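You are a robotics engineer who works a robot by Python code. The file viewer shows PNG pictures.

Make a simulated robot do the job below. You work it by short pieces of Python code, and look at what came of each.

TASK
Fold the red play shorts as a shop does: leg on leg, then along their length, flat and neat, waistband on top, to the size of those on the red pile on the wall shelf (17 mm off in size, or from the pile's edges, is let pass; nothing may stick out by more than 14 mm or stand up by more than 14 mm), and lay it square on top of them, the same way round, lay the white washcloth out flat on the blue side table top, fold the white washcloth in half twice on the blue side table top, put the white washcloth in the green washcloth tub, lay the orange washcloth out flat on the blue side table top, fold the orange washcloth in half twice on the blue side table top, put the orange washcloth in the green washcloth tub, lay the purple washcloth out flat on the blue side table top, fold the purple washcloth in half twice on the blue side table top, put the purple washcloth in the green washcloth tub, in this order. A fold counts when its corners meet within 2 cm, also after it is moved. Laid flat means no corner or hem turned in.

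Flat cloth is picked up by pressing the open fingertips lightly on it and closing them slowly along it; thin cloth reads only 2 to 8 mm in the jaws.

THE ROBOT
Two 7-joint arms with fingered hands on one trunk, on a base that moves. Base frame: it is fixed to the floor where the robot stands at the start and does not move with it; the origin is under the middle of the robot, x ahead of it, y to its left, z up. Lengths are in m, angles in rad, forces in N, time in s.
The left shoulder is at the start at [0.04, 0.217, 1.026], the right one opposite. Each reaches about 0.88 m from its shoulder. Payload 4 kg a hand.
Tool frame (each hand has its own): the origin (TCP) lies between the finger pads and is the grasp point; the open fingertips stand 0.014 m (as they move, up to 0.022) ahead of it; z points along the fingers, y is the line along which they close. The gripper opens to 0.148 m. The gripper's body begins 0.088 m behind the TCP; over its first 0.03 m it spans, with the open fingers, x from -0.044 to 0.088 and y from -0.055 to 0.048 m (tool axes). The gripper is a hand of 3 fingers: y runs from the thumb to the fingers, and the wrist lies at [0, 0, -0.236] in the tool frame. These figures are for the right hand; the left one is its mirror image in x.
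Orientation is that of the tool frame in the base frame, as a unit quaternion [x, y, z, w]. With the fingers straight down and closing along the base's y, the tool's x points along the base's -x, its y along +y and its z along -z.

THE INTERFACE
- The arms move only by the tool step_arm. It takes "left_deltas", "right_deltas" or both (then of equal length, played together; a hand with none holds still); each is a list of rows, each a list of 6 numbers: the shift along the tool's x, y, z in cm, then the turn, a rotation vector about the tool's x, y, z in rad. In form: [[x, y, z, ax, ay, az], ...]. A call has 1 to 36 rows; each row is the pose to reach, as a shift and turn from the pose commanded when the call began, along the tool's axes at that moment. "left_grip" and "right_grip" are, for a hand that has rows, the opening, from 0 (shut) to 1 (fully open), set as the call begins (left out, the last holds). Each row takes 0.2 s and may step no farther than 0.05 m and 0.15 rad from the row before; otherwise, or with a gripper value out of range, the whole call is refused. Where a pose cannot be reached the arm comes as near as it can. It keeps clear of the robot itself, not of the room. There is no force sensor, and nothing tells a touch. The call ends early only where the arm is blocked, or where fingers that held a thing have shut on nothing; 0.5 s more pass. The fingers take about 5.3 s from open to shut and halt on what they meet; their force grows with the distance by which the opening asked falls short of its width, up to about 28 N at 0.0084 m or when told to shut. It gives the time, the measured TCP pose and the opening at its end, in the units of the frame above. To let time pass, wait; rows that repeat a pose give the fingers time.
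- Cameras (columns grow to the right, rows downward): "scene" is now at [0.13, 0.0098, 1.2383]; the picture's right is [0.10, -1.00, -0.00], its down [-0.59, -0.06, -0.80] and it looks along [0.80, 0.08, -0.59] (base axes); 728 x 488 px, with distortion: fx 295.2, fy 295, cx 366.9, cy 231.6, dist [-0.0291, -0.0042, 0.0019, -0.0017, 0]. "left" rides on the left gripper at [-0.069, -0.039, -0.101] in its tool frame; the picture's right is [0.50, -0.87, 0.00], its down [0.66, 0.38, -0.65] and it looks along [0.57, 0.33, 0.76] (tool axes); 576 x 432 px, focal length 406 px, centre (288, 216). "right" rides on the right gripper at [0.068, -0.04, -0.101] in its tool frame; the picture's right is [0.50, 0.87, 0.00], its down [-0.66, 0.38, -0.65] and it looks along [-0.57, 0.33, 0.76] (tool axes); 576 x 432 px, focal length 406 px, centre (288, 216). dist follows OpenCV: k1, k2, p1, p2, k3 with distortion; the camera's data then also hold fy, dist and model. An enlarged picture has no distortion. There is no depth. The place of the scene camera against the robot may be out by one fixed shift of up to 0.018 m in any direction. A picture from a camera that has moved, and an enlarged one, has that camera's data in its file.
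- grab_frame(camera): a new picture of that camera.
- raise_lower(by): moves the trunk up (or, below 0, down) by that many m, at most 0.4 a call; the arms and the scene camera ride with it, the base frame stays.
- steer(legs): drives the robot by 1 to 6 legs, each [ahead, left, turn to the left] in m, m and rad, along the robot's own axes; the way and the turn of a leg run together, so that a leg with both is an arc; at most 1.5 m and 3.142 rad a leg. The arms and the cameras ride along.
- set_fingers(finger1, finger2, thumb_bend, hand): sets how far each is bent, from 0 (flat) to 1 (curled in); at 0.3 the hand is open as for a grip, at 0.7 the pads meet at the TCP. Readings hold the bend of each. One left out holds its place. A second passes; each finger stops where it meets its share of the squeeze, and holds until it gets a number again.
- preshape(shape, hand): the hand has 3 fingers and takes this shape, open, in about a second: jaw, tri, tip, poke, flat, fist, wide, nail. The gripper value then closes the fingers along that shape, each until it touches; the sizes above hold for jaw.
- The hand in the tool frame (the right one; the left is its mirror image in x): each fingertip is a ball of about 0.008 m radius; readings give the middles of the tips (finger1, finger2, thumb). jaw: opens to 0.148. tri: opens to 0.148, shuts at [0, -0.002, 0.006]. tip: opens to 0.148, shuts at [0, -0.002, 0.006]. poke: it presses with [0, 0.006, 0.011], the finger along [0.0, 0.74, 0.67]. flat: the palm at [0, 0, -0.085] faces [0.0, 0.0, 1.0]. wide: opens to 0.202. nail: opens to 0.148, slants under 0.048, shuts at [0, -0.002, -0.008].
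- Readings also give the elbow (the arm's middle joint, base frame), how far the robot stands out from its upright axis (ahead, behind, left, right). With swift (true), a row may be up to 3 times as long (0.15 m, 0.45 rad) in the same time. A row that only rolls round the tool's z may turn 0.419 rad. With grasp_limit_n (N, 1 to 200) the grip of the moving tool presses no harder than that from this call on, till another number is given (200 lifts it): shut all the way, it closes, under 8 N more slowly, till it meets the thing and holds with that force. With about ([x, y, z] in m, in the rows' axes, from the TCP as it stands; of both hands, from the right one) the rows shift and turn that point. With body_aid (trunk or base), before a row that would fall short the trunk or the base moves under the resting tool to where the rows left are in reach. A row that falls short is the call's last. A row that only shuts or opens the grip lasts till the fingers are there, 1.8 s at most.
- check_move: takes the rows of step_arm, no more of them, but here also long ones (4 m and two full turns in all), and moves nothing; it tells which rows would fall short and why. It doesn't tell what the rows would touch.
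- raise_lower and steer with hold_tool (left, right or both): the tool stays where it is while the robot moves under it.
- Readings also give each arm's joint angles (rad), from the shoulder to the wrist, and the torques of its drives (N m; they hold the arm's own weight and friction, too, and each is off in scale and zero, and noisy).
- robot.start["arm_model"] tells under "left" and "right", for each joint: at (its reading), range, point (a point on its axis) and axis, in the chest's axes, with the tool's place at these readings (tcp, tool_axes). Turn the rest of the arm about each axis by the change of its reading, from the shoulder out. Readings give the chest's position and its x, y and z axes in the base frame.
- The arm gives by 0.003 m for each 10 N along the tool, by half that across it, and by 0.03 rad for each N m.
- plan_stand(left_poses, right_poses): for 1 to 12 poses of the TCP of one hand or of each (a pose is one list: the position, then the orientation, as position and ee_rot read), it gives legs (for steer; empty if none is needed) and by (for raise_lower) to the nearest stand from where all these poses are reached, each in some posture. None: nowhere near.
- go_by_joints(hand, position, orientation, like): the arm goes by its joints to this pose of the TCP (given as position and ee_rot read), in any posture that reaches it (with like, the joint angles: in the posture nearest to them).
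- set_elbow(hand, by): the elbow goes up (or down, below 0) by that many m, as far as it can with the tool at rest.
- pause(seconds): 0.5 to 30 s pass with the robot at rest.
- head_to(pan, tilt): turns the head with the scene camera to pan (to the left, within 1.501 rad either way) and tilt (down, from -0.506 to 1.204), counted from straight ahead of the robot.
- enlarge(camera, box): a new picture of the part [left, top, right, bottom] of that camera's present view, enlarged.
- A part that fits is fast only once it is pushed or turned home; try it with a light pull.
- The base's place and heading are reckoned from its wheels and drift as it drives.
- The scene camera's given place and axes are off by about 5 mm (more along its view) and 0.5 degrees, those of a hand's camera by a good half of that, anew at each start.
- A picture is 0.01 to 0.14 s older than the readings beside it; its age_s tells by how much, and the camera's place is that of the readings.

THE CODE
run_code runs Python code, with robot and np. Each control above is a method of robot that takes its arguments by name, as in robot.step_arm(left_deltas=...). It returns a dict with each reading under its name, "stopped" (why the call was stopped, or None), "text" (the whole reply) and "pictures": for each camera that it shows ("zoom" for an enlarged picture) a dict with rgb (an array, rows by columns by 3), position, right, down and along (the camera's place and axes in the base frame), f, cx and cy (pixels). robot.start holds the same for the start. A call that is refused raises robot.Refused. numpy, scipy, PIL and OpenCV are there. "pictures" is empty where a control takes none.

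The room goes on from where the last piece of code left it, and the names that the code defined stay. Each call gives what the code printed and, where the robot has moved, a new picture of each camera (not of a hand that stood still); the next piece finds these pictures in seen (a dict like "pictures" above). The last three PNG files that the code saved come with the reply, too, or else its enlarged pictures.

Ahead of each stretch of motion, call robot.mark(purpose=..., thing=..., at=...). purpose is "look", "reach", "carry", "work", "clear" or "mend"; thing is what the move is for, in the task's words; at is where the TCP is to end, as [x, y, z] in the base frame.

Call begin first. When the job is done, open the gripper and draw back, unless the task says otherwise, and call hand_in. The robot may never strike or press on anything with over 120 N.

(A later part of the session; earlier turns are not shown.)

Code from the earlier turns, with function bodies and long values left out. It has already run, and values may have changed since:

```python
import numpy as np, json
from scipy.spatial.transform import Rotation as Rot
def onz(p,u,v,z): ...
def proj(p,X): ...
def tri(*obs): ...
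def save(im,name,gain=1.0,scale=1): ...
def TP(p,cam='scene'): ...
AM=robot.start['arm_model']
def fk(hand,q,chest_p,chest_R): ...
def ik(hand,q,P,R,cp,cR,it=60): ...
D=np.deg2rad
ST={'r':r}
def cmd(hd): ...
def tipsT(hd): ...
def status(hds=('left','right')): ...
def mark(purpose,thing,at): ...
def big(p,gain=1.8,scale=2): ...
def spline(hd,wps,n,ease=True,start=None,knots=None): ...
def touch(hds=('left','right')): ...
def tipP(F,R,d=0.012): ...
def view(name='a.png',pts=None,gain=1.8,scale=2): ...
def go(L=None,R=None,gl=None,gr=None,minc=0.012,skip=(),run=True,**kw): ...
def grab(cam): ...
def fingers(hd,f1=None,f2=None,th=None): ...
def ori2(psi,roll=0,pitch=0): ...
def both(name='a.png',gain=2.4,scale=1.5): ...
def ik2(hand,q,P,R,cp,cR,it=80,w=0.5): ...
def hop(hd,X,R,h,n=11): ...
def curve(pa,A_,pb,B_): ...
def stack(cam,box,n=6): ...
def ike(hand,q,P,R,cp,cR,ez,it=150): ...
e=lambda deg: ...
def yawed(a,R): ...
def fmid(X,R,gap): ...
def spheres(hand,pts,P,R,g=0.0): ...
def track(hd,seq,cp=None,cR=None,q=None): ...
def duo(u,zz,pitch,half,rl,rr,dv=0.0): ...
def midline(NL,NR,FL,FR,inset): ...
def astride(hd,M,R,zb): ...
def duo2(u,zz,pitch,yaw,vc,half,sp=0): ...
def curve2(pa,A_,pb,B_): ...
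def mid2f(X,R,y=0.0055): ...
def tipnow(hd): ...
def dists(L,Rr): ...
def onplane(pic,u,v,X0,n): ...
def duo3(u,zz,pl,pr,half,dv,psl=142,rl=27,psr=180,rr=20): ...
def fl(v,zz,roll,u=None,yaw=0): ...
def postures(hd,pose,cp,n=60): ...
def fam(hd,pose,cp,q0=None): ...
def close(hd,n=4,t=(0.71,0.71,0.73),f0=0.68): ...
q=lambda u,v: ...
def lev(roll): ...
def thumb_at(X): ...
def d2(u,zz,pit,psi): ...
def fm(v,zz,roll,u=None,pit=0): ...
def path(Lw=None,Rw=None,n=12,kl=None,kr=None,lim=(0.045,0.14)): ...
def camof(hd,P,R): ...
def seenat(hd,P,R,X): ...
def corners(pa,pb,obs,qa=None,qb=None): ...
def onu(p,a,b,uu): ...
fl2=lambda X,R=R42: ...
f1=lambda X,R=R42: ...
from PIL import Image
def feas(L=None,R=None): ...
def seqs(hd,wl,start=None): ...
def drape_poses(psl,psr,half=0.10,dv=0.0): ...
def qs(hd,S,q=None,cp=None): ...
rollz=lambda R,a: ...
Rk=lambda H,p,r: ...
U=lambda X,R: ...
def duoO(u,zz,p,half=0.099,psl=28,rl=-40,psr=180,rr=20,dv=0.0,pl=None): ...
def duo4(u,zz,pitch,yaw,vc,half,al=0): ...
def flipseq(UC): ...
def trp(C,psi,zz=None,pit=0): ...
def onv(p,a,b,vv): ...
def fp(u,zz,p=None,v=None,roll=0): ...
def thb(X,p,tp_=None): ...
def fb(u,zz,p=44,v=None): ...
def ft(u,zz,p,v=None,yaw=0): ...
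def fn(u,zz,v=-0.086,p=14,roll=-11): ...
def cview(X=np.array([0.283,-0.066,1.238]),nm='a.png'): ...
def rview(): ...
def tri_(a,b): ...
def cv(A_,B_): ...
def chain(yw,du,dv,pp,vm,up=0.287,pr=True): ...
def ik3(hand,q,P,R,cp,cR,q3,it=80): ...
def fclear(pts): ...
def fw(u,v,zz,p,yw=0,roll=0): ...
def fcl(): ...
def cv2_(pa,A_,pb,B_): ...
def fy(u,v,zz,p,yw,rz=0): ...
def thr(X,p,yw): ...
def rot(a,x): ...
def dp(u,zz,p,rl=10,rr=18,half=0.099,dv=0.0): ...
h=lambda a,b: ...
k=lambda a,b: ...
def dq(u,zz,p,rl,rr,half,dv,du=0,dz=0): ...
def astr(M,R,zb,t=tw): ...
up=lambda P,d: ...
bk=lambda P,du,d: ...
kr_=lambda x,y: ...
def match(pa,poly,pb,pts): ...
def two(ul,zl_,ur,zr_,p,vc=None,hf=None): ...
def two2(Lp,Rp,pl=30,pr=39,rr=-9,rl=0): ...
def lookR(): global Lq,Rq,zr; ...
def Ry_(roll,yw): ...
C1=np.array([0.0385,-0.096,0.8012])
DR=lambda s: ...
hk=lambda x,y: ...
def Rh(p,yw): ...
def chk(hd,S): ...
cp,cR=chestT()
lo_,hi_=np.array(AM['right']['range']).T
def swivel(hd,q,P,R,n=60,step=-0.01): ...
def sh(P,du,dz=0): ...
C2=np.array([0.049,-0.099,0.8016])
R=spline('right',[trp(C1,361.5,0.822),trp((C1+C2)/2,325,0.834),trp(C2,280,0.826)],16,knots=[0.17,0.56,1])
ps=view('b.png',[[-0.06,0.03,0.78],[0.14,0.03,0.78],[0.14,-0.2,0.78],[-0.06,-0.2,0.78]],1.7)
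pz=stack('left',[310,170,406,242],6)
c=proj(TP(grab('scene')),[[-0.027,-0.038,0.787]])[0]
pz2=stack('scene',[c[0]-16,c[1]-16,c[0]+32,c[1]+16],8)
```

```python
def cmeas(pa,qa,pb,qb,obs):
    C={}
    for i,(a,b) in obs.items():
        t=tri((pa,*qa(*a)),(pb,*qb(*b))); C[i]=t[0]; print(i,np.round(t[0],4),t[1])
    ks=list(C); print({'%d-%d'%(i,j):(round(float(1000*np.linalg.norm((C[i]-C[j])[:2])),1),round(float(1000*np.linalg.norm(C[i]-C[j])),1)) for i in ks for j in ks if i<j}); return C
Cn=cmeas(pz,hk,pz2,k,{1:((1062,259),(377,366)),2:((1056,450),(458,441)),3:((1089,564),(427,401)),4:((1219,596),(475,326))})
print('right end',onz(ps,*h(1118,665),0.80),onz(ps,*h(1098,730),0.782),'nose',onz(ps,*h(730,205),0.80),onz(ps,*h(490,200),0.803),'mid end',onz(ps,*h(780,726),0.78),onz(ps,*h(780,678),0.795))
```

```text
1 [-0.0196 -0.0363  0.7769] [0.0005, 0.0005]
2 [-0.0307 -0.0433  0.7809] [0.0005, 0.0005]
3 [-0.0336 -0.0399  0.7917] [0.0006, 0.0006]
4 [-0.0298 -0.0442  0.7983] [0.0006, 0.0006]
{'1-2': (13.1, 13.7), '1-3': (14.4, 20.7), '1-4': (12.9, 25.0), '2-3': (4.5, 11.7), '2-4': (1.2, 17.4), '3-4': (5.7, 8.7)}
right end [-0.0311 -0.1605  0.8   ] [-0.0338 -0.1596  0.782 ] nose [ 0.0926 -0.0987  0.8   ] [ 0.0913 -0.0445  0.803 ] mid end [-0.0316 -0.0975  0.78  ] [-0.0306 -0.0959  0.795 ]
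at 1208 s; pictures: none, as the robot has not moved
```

```python
OBL=cmd('left')
mark('work','purple washcloth',[-0.024,-0.056,0.797])
Rb=ori2(175,-12,33)
f_=lambda u,v,zz:mid2f([u,v,zz],Rb,0.005)
La=spline('left',[f_(-0.024,-0.035,0.828),f_(-0.023,-0.056,0.816),f_(-0.0235,-0.056,0.791)],14,knots=[0.5,0.72,1])
Lb=spline('left',[f_(-0.024,-0.056,0.816),f_(-0.022,-0.03,0.83),OBL],10,start=La[-1],knots=[0.3,0.55,1])
go(La+[La[-1]]*3,None,gl=0.004,skip=('top',)); touch(['left']); print(tipsT('left'))
both('c.png',2.4)
go(Lb,None,skip=('top',))
pzb=pz; pz=stack('left',[310,170,406,242],6); save(np.concatenate([big(pzb,3,1.5),big(pz,3,1.5)],1),'a.png')
pz2=stack('scene',[c[0]-16,c[1]-16,c[0]+32,c[1]+16],8); Image.fromarray(big(pz2,2.4,1.5)).save('b.png')
```

```text
plan: rows 17 room (0.152, 'shelf', 12, 'right', 0) arms (0.043, 17, 17, 9) ik 0.0002
  left zc 0.7987 err [-0.1 -0.2 -0.2] rot [ 0.003  0.004 -0.001] tips z [0.7914 0.7933 0.7988] gap 0.0031 tq [15.74, 1.94, 5.21, -1.25, -0.33]
[[-0.0214 -0.0489  0.7914]
 [-0.0247 -0.0628  0.7933]
 [-0.0135 -0.0572  0.7988]]
plan: rows 10 room (0.152, 'shelf', 12, 'right', 0) arms (0.045, 17, 17, 2) ik 0.0002
at 1215 s; pictures: scene, left, c.png, a.png, b.png
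```

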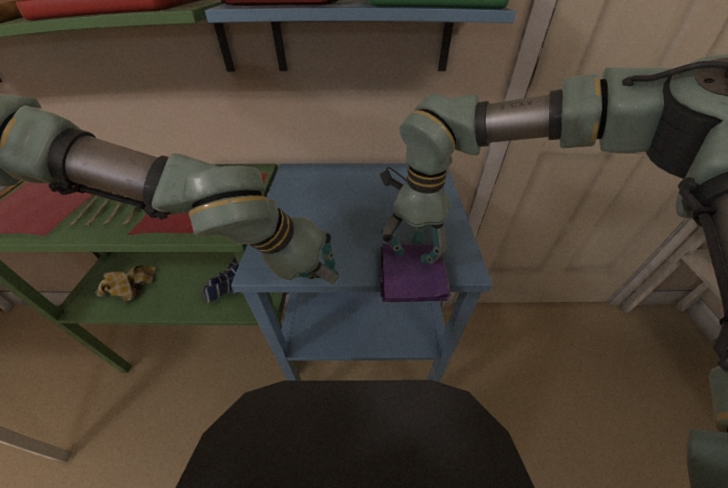

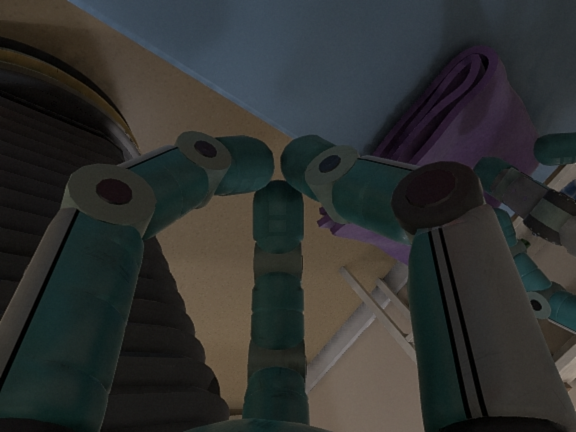

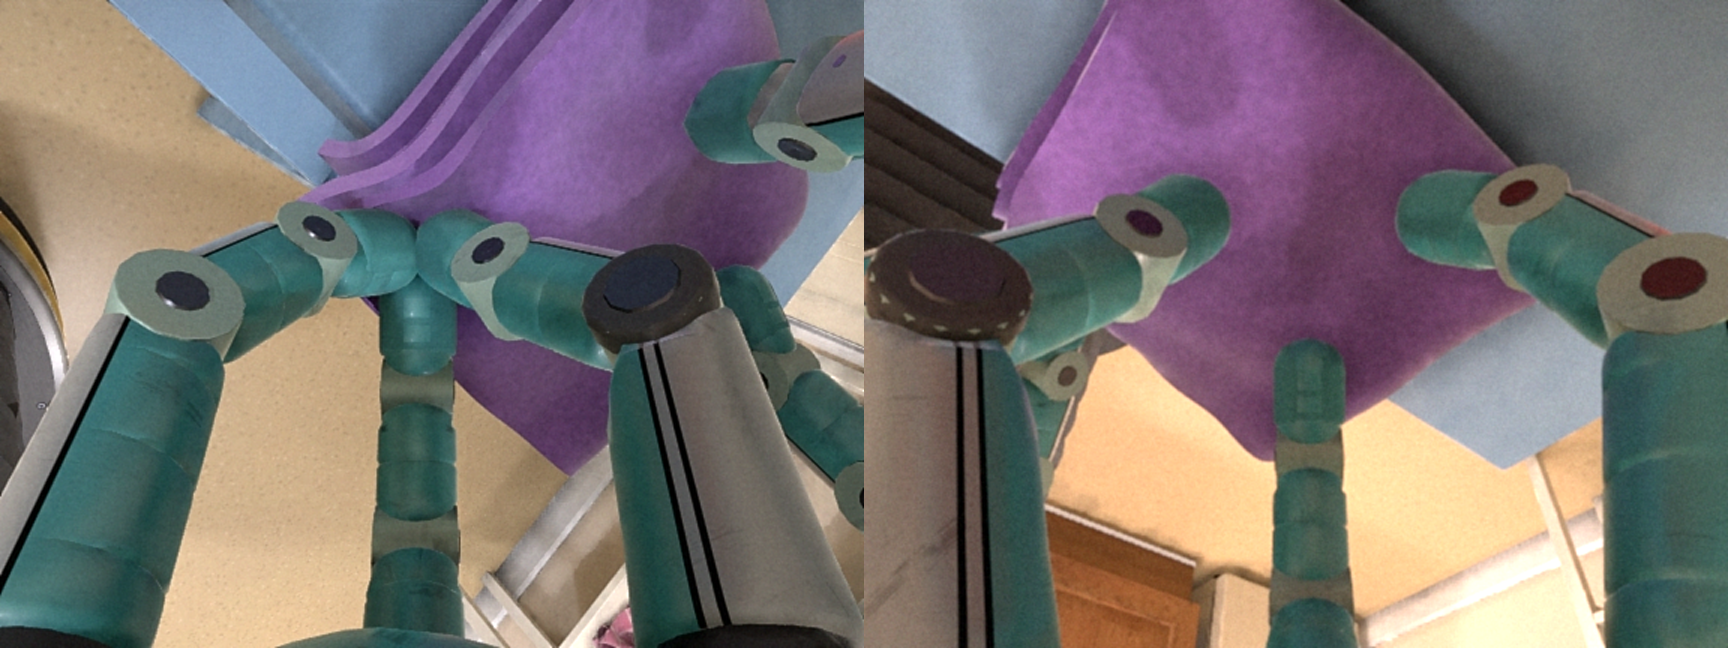

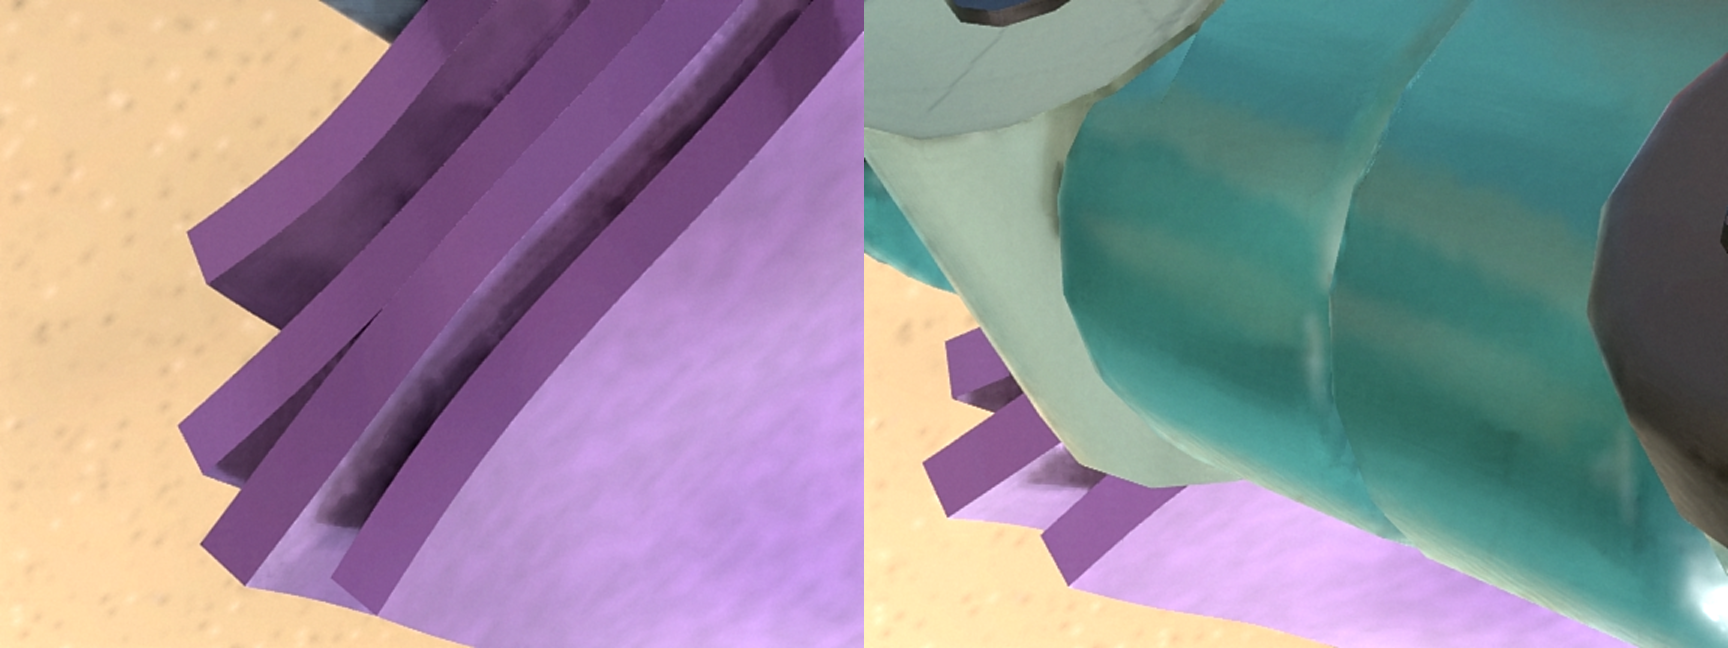

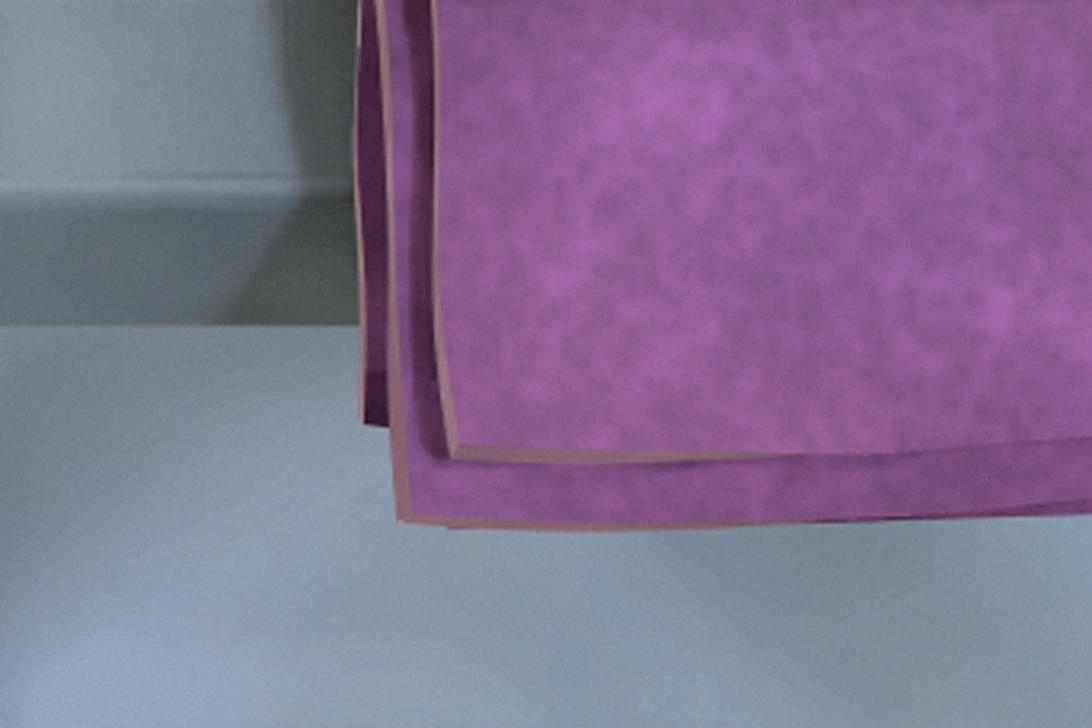

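```python
Cn=cmeas(pz,hk,pz2,k,{2:((949,370),(447,526)),3:((935,490),(401,519)),4:((1055,560),(455,452))})
print('L1 by scene',[np.round(onv(pz2,*k(362,422),vv),4) for vv in (-0.034,-0.035)],[np.round(onz(pz2,*k(362,422),z_),4) for z_ in (0.772,0.768,0.764)])
ps=view('b.png',[[-0.06,0.03,0.78],[0.14,0.03,0.78],[0.14,-0.2,0.78],[-0.06,-0.2,0.78]],1.7)
```

```text
2 [-0.0318 -0.043   0.7684] [0.0006, 0.0006]
3 [-0.0372 -0.0381  0.7781] [0.0007, 0.0007]
4 [-0.0354 -0.0428  0.7864] [0.0007, 0.0007]
{'2-3': (7.2, 12.1), '2-4': (3.6, 18.3), '3-4': (5.0, 9.6)}
L1 by scene [array([-0.0323, -0.034 ,  0.7855]), array([-0.0202, -0.035 ,  0.7676])] [array([-0.0232, -0.0348,  0.772 ]), array([-0.0205, -0.035 ,  0.768 ]), array([-0.0178, -0.0352,  0.764 ])]
at 1215 s; pictures: b.png
```

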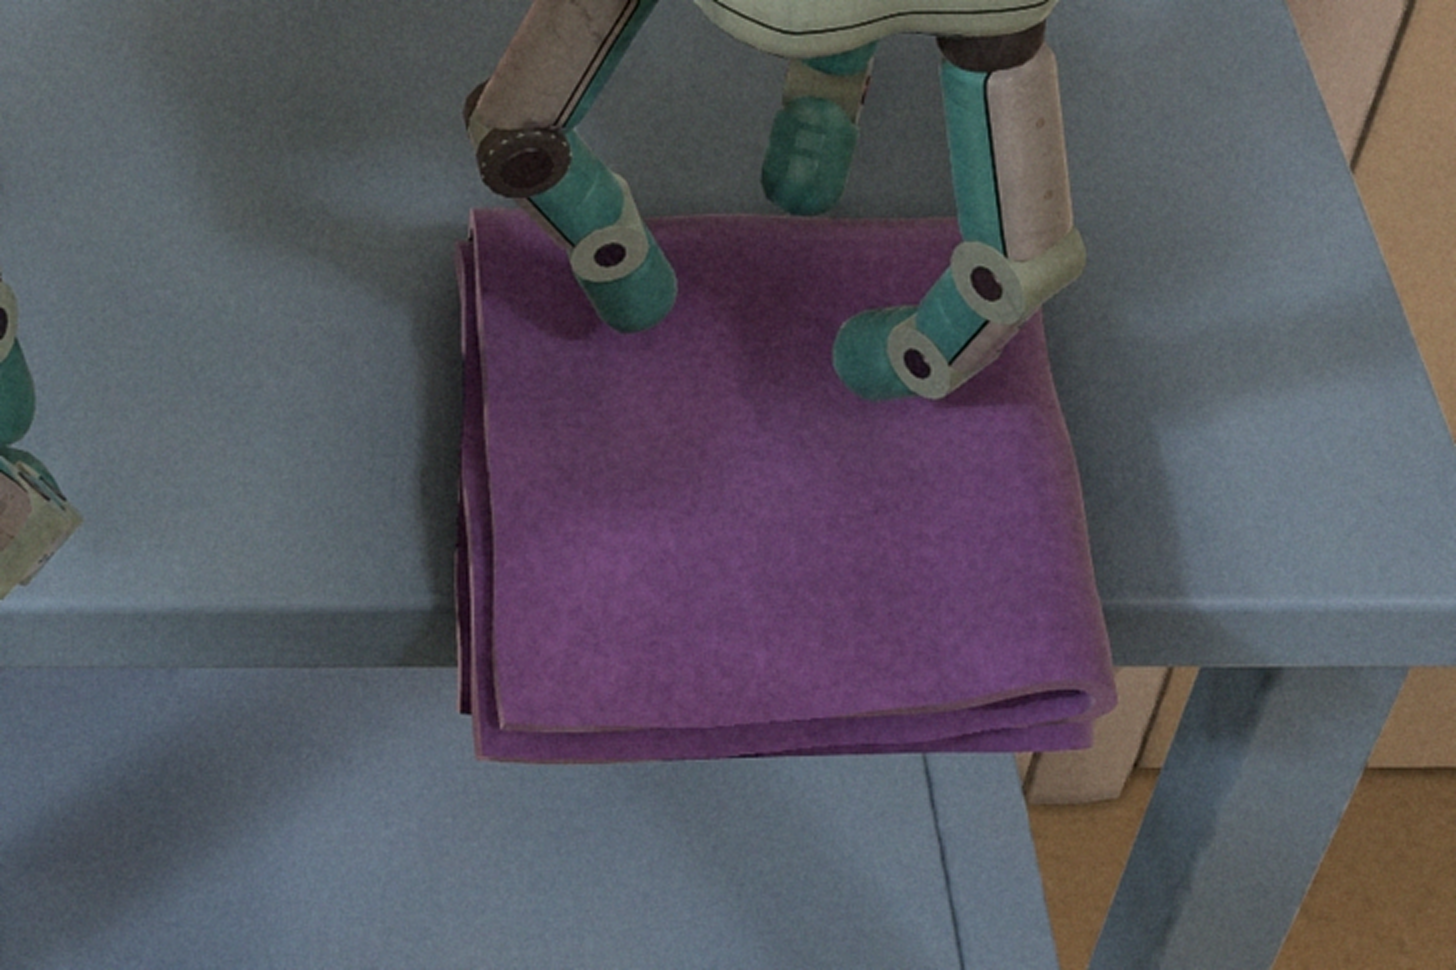

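```python
zt=0.8017; C2=np.array([0.038,-0.099,zt])
mark('carry','purple washcloth',[0.083,-0.214,0.808])
R=spline('right',[trp(C2,280,0.813),trp(C2,280)],6,knots=[0.55,1])
go(None,R,skip=('top',)); touch(('right',)); print(tipsT('right'))
Wd=[trp([u_,v_,zt],280+a_) for u_,v_,a_ in ((0.065,-0.100,6),(0.095,-0.108,20),(0.104,-0.135,42),(0.094,-0.175,65),(0.083,-0.214,81.5))]
Rr=spline('right',Wd,28)
go(None,Rr,skip=('top',)); touch(('right',)); print(ST['r']['right_fingertips'])
ps=view('b.png',[[-0.02,-0.12,0.78],[0.18,-0.12,0.78],[0.18,-0.33,0.78],[-0.02,-0.33,0.76]],1.7)
both('a.png',2.4)
```

```text
plan: rows 6 room (0.132, 'legR', 15, 'right', 5) arms (0.108, 16, 15, 4) ik 0.0001
  right zc 0.8077 err [ 0.6 -0.5  0.5] rot [0.003 0.005 0.   ] tips z [0.8021 0.8027 0.8018] gap 0.0348 tq [19.74, -0.07, 7.11, -2.39, 0.05]
[[ 0.0655 -0.1095  0.8021]
 [ 0.0166 -0.1178  0.8027]
 [ 0.0336 -0.0722  0.8018]]
plan: rows 28 room (0.109, 'legR', 15, 'right', 24) arms (0.11, 16, 15, 0) ik 0.0002
  right zc 0.8077 err [0.7 0.1 0.4] rot [ 0.006  0.001 -0.004] tips z [0.8023 0.8023 0.8016] gap 0.0343 tq [19.66, -0.43, 6.68, -2.21, -0.04]
[[0.0248, 0.0145, 0.0059], [-0.0242, 0.0137, 0.0057], [-0.0002, -0.0277, 0.0065]]
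at 1223 s; pictures: scene, right, b.png, a.png
```

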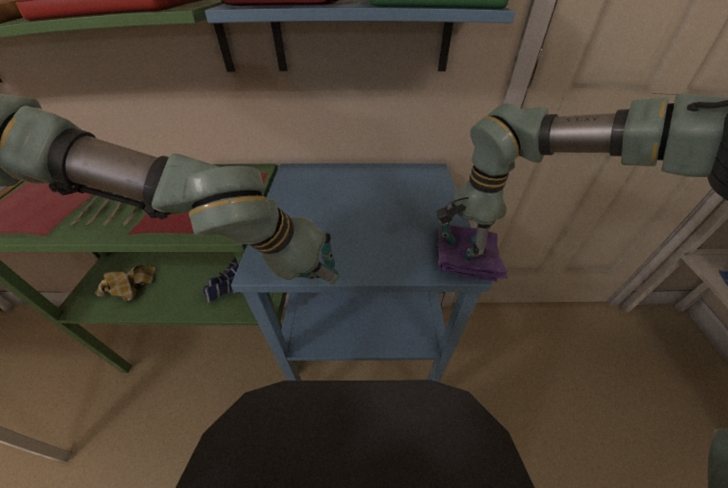

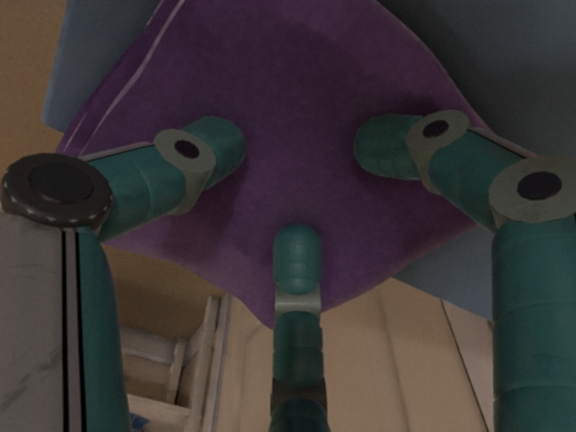

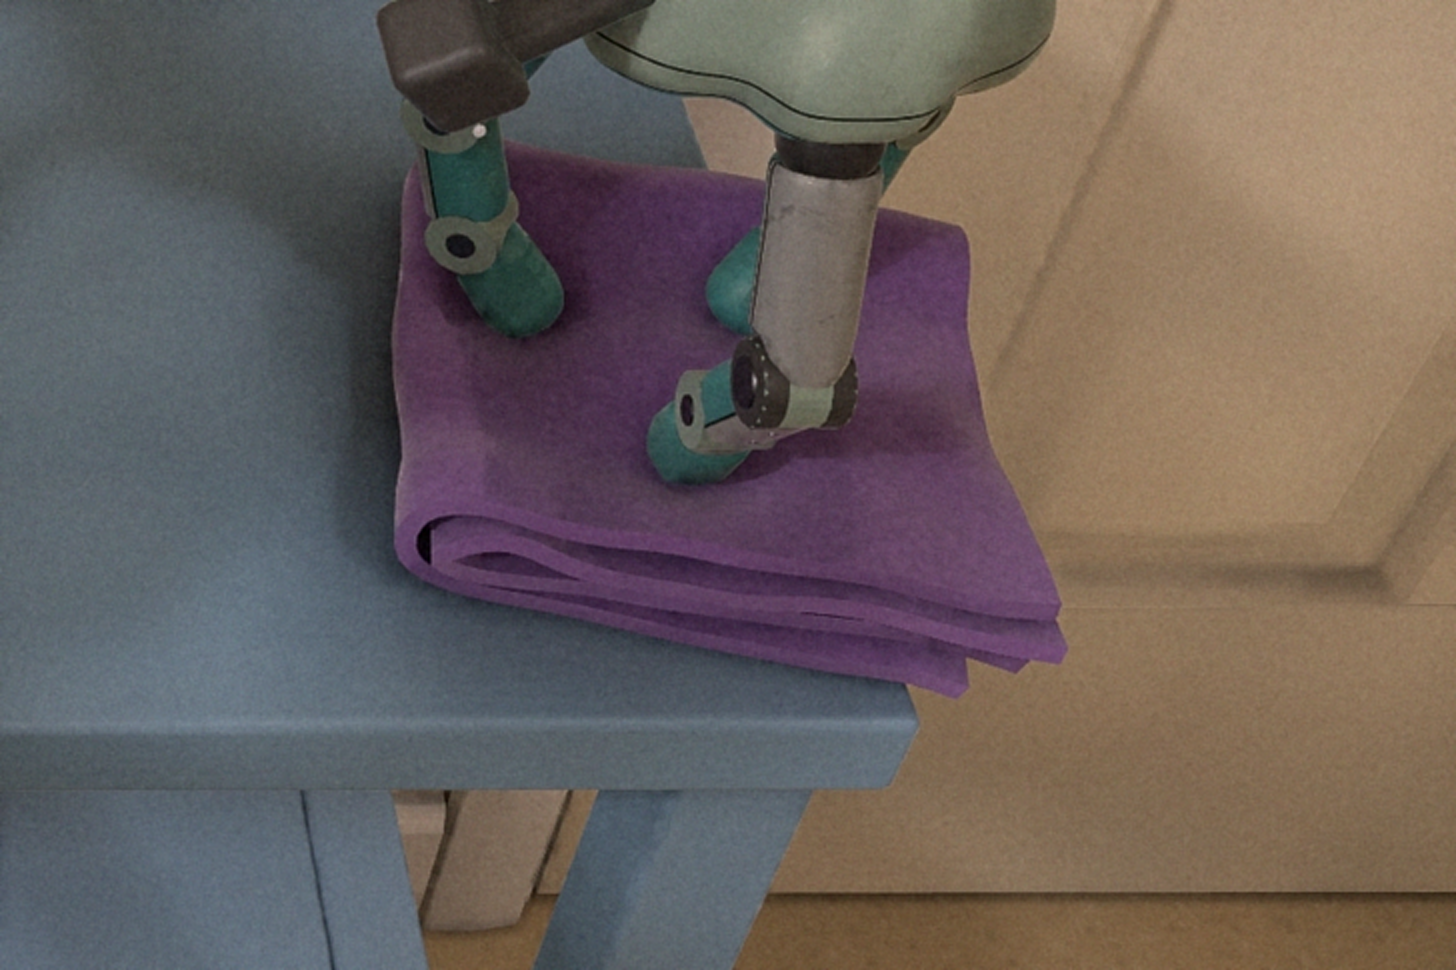

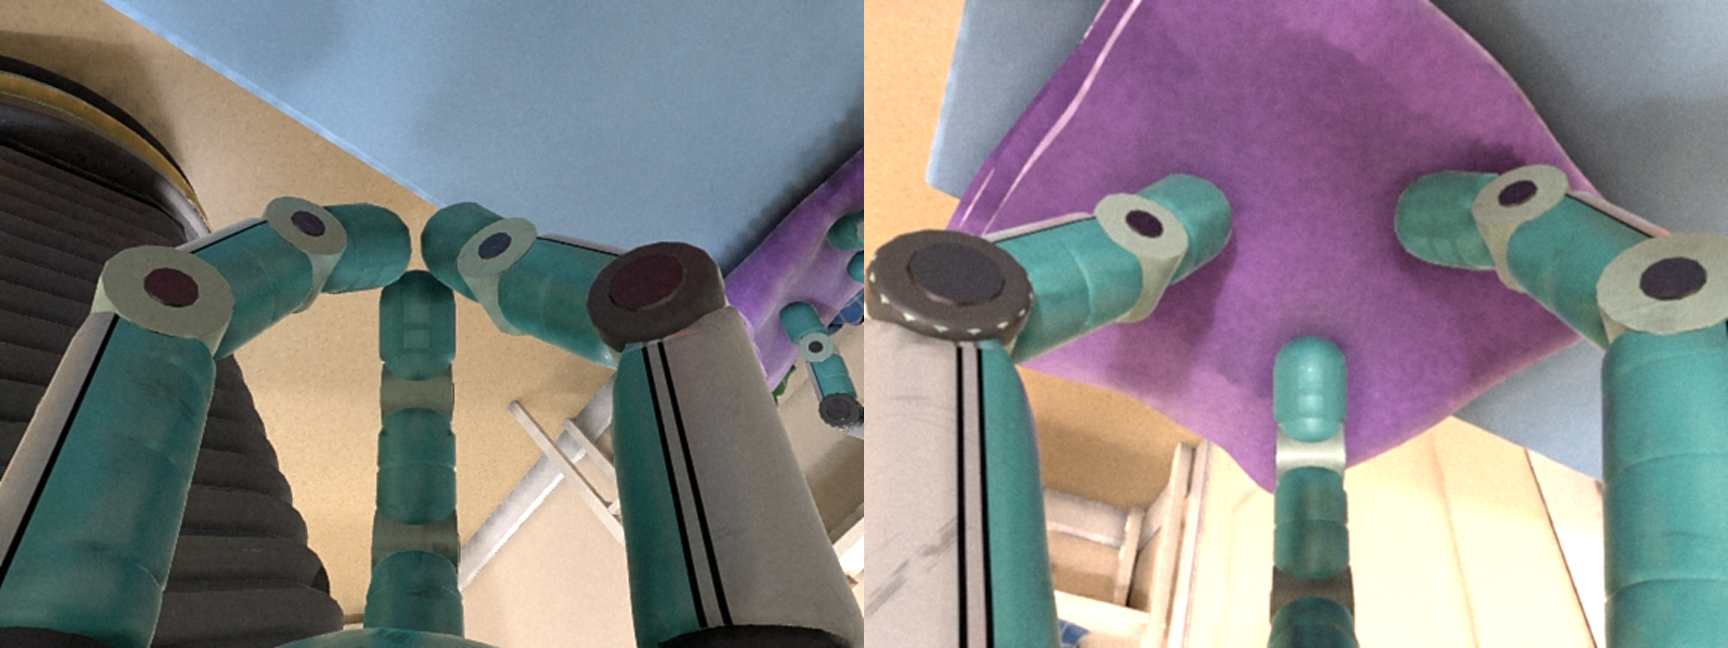

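```python
print([np.round(onz(ps,*h(x,y),z_),4) for x,y,z_ in ((963,692,0.781),(1023,666,0.783),(1063,655,0.790),(1059,610,0.797),(965,230,0.805),(972,390,0.797),(396,545,0.797),(405,190,0.797))])
mark('reach','purple washcloth',[0.078,-0.275,0.775])
def Re(roll,yw=-11): return yawed(yw,ori2(270,roll,0))
W=[trp([0.083,-0.214,0.826],361.5),tipP([0.078,-0.255,0.848],ori2(315,14,0),0.006),tipP([0.070,-0.318,0.835],Re(40),0.006),mid2f([0.066,-0.335,0.785],Re(74),0.006),mid2f([0.066,-0.326,0.752],Re(94),0.006)]
_,R_=path(None,W,28)
Rin=spline('right',[mid2f([0.072,-0.295,0.742],Re(103),0.006),mid2f([0.078,-0.268,0.744],Re(105),0.006),mid2f([0.078,-0.268,0.770],Re(105),0.006)],10,start=R_[-1])
print(len(R_),chk('right',(R_[::2]+[R_[-1]]+Rin)),np.round(qs('right',R_+Rin)[-1],2))
go(None,R_,gr=0.07,skip=('top',))
fingers('right',0.685,0.685,0.42)
status(['right'])
Rq=TP(grab('right'),'right'); Image.fromarray(big(Rq,2.2,2)).save('a.png')
ps=view('b.png',[[-0.02,-0.12,0.78],[0.18,-0.12,0.78],[0.18,-0.36,0.78],[-0.02,-0.36,0.74]],1.7)
```

```text
[array([ 0.0053, -0.2628,  0.781 ]), array([ 0.0103, -0.276 ,  0.783 ]), array([ 0.0077, -0.2809,  0.79  ]), array([ 0.0136, -0.2798,  0.797 ]), array([ 0.1154, -0.2913,  0.805 ]), array([ 0.0738, -0.2819,  0.797 ]), array([ 0.0306, -0.1495,  0.797 ]), array([ 0.1371, -0.1704,  0.797 ])]
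28 ok [ 0.88  0.78 -1.35  0.71 -0.48  1.98 -2.78  0.  ]
plan: rows 28 room (0.113, 'shelf', 12, 'right', 4) arms (0.178, 16, 18, 0) ik 0.0001
right tcp [ 0.0654 -0.3328  0.7567] err mm [ 0.6 -0.5 -0.9] rot 0.002 gap 0.0519 bend [0.68, 0.68, 0.44] 
   q [1.005, 0.862, -1.648, 0.637, -0.473, 2.061, -2.861] elb [-0.2   -0.473  0.894] (0.137, 'top', 15)
t 1230.7 chest z 1.0347 robot [-0.4608  0.0014  0.006 ] stopped None
at 1231 s; pictures: scene, right, a.png, b.png
```

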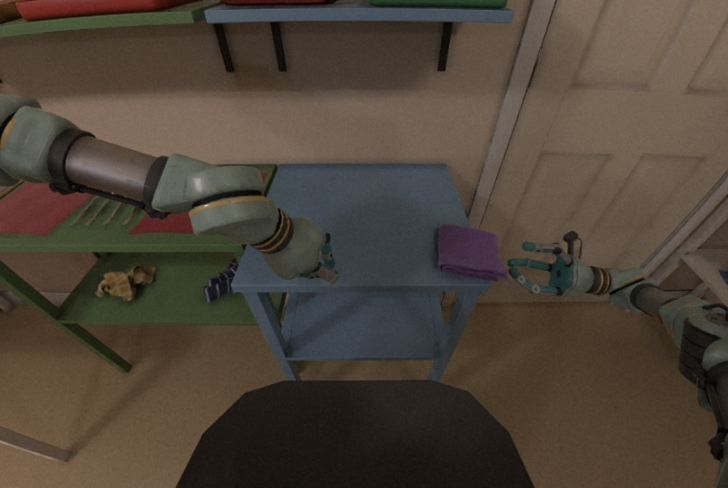

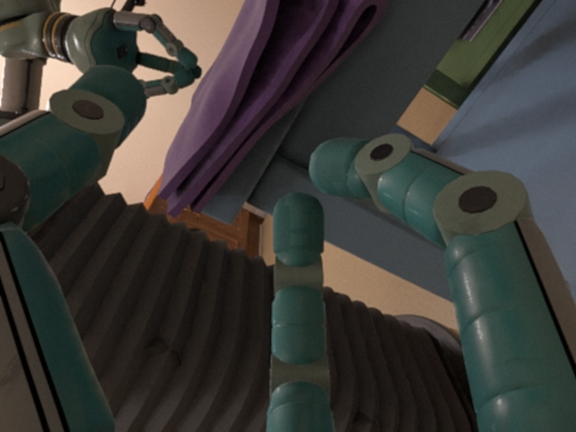

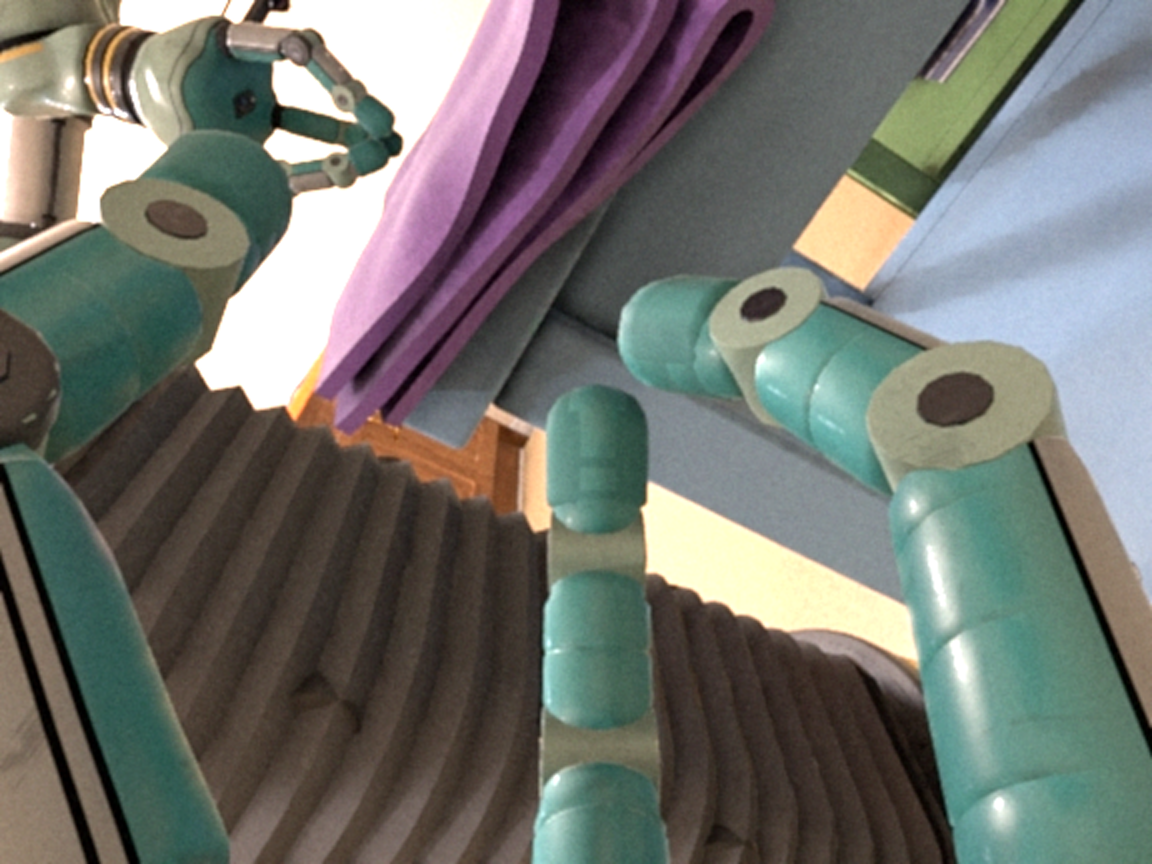

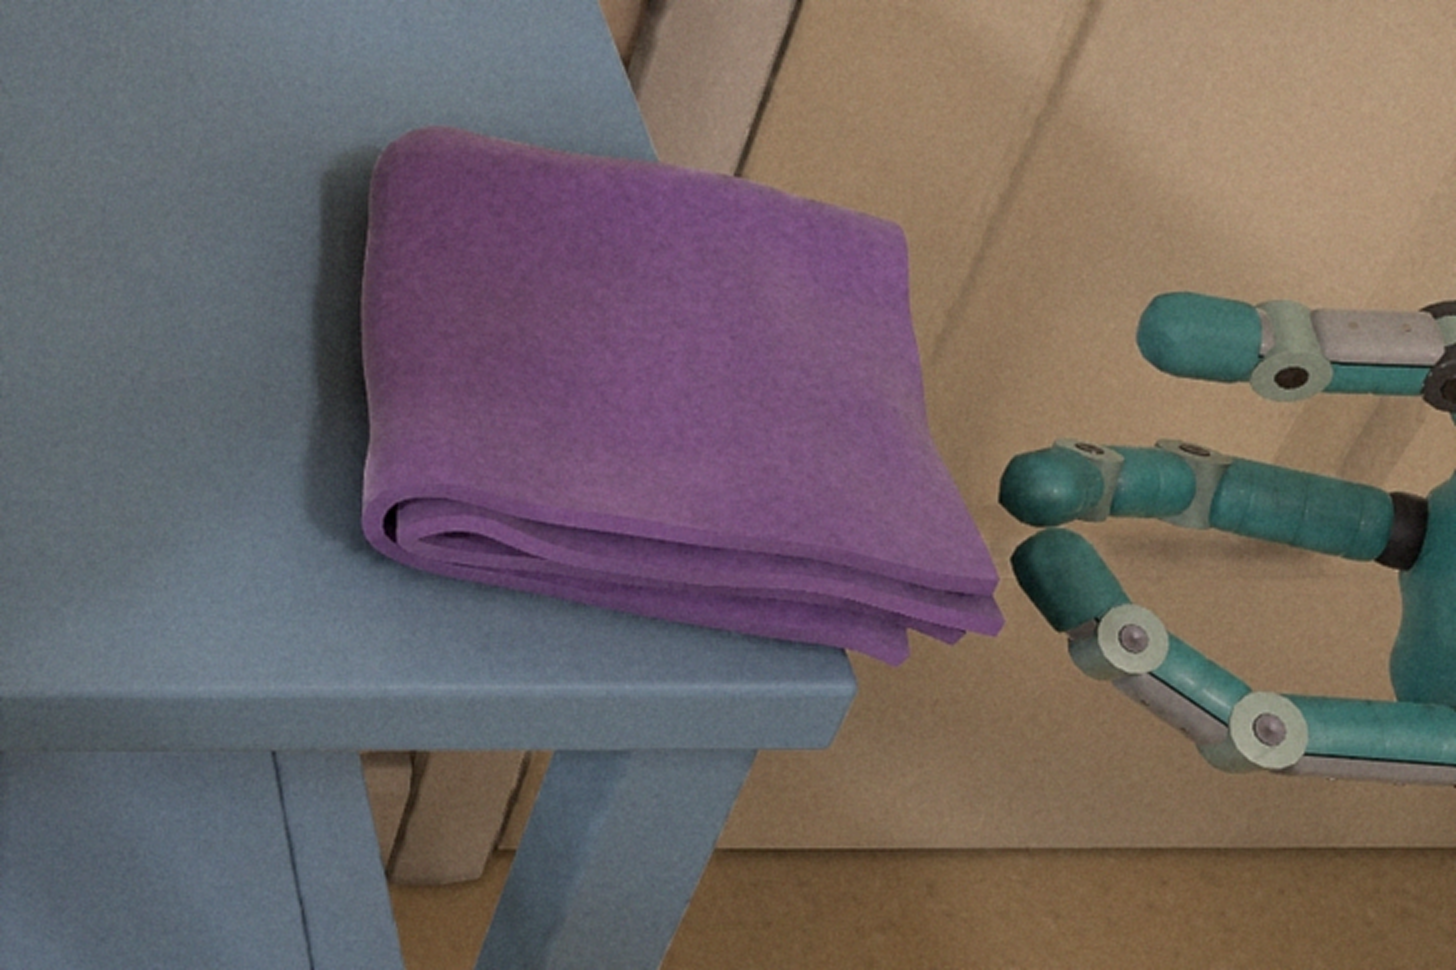

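```python
zr0=stack('right',[130,150,226,222],6); zrA=stack('right',[150,0,410,195],5)
save(np.concatenate([big(zr0,2.6,1.5),big(zrA,2.6,1.5)],1),'a.png')
c=proj(TP(grab('scene')),[[0.008,-0.272,0.787]])[0]
pz2=stack('scene',[c[0]-24,c[1]-16,c[0]+24,c[1]+16],8); Image.fromarray(big(pz2,2.4,1.5)).save('b.png'); print(zrA['position'])
```

```text
[ 0.1113 -0.4491  0.792 ]
at 1231 s; pictures: a.png, b.png
```

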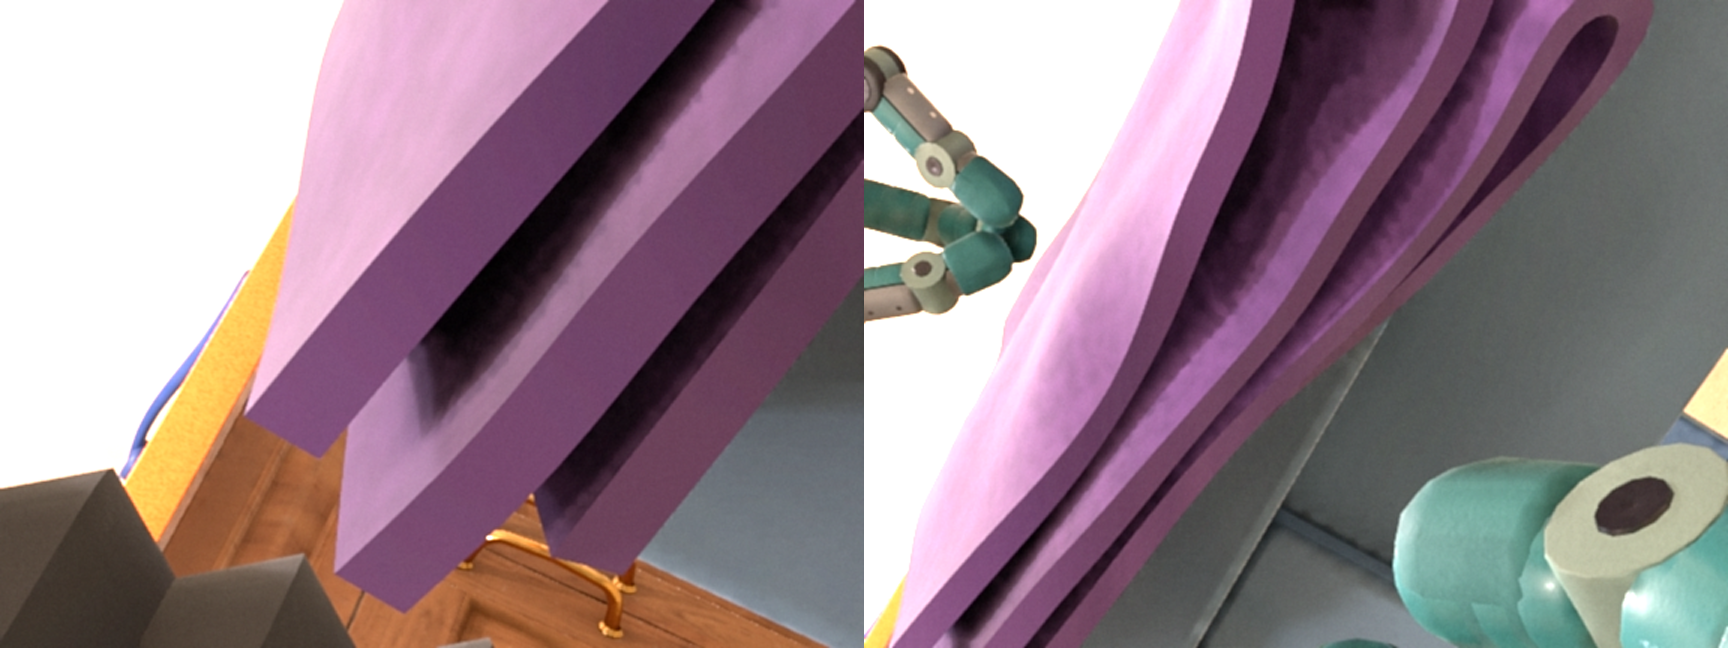

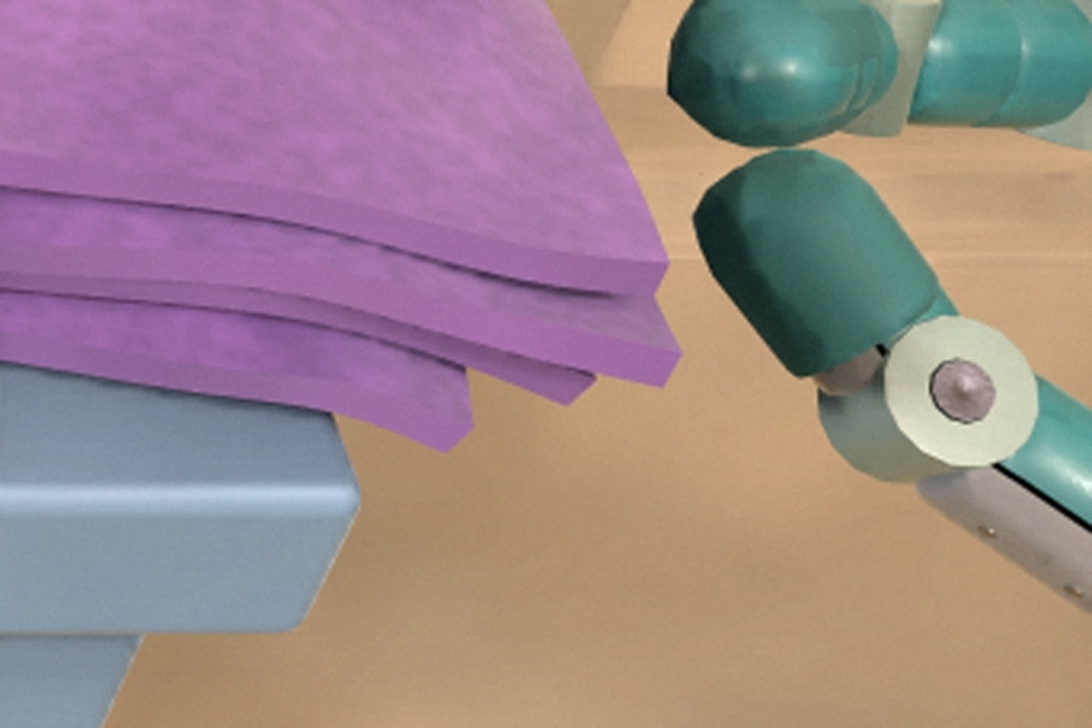

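```python
Cn=cmeas(zr0,k,pz2,k,{2:((586,563),(582,391)),3:((370,591),(673,370)),4:((282,435),(661,279))}); print('L1',onz(pz2,*k(460,439),0.781),onz(pz2,*k(460,439),0.779))
for vv in (-0.280,-0.287): print(vv,'L2 lower edge',[np.round(onv(zrA,*kr_(*p_),vv),4).tolist() for p_ in ((1085,645),(1190,505),(1290,395),(1400,300),(1550,150),(1640,40))])
W=[mid2f([0.071,-0.298,0.7425],Re(101,-12),0.006),mid2f([0.078,-0.2655,0.743],Re(104,-12),0.006)]
_,R_=path(None,W,7)
go(None,R_,skip=('top',)); status(['right']); print(tipsT('right'))
Rq=TP(grab('right'),'right'); Image.fromarray(big(Rq,2.6,2)).save('a.png')
ps=view('b.png',[[-0.02,-0.12,0.78],[0.18,-0.12,0.78],[0.18,-0.36,0.78],[-0.02,-0.36,0.74]],1.7)
```

```text
2 [ 0.0115 -0.2787  0.7785] [0.0004, 0.0004]
3 [ 0.007  -0.2831  0.7878] [0.0003, 0.0003]
4 [ 0.0124 -0.2814  0.7951] [0.0003, 0.0003]
{'2-3': (6.2, 11.2), '2-4': (2.8, 16.9), '3-4': (5.6, 9.2)}
L1 [ 0.0042 -0.2633  0.781 ] [ 0.0057 -0.2644  0.779 ]
-0.28 L2 lower edge [[0.0255, -0.28, 0.7738], [0.0509, -0.28, 0.7705], [0.0701, -0.28, 0.7662], [0.0871, -0.28, 0.7602], [0.1104, -0.28, 0.7539], [0.125, -0.28, 0.7516]]
-0.287 L2 lower edge [[0.029, -0.287, 0.7745], [0.0534, -0.287, 0.7714], [0.0718, -0.287, 0.7673], [0.0881, -0.287, 0.7615], [0.1104, -0.287, 0.7555], [0.1245, -0.287, 0.7533]]
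plan: rows 7 room (0.087, 'legR', 15, 'right', 6) arms (0.331, 17, 17, 6) ik 0.0001
right tcp [ 0.077  -0.2728  0.7463] err mm [ 0.5 -0.2 -1.1] rot 0.006 gap 0.0517 bend [0.68, 0.68, 0.44] 
   q [0.909, 0.749, -1.552, 0.654, -0.361, 2.014, -2.889] elb [-0.192 -0.441  0.859] (0.078, 'top', 15)
t 1232.8 chest z 1.0347 robot [-0.4608  0.0014  0.006 ] stopped None
[[ 0.0882 -0.2677  0.7419]
 [ 0.0692 -0.2635  0.7426]
 [ 0.0757 -0.2816  0.8059]]
at 1233 s; pictures: scene, right, a.png, b.png
```

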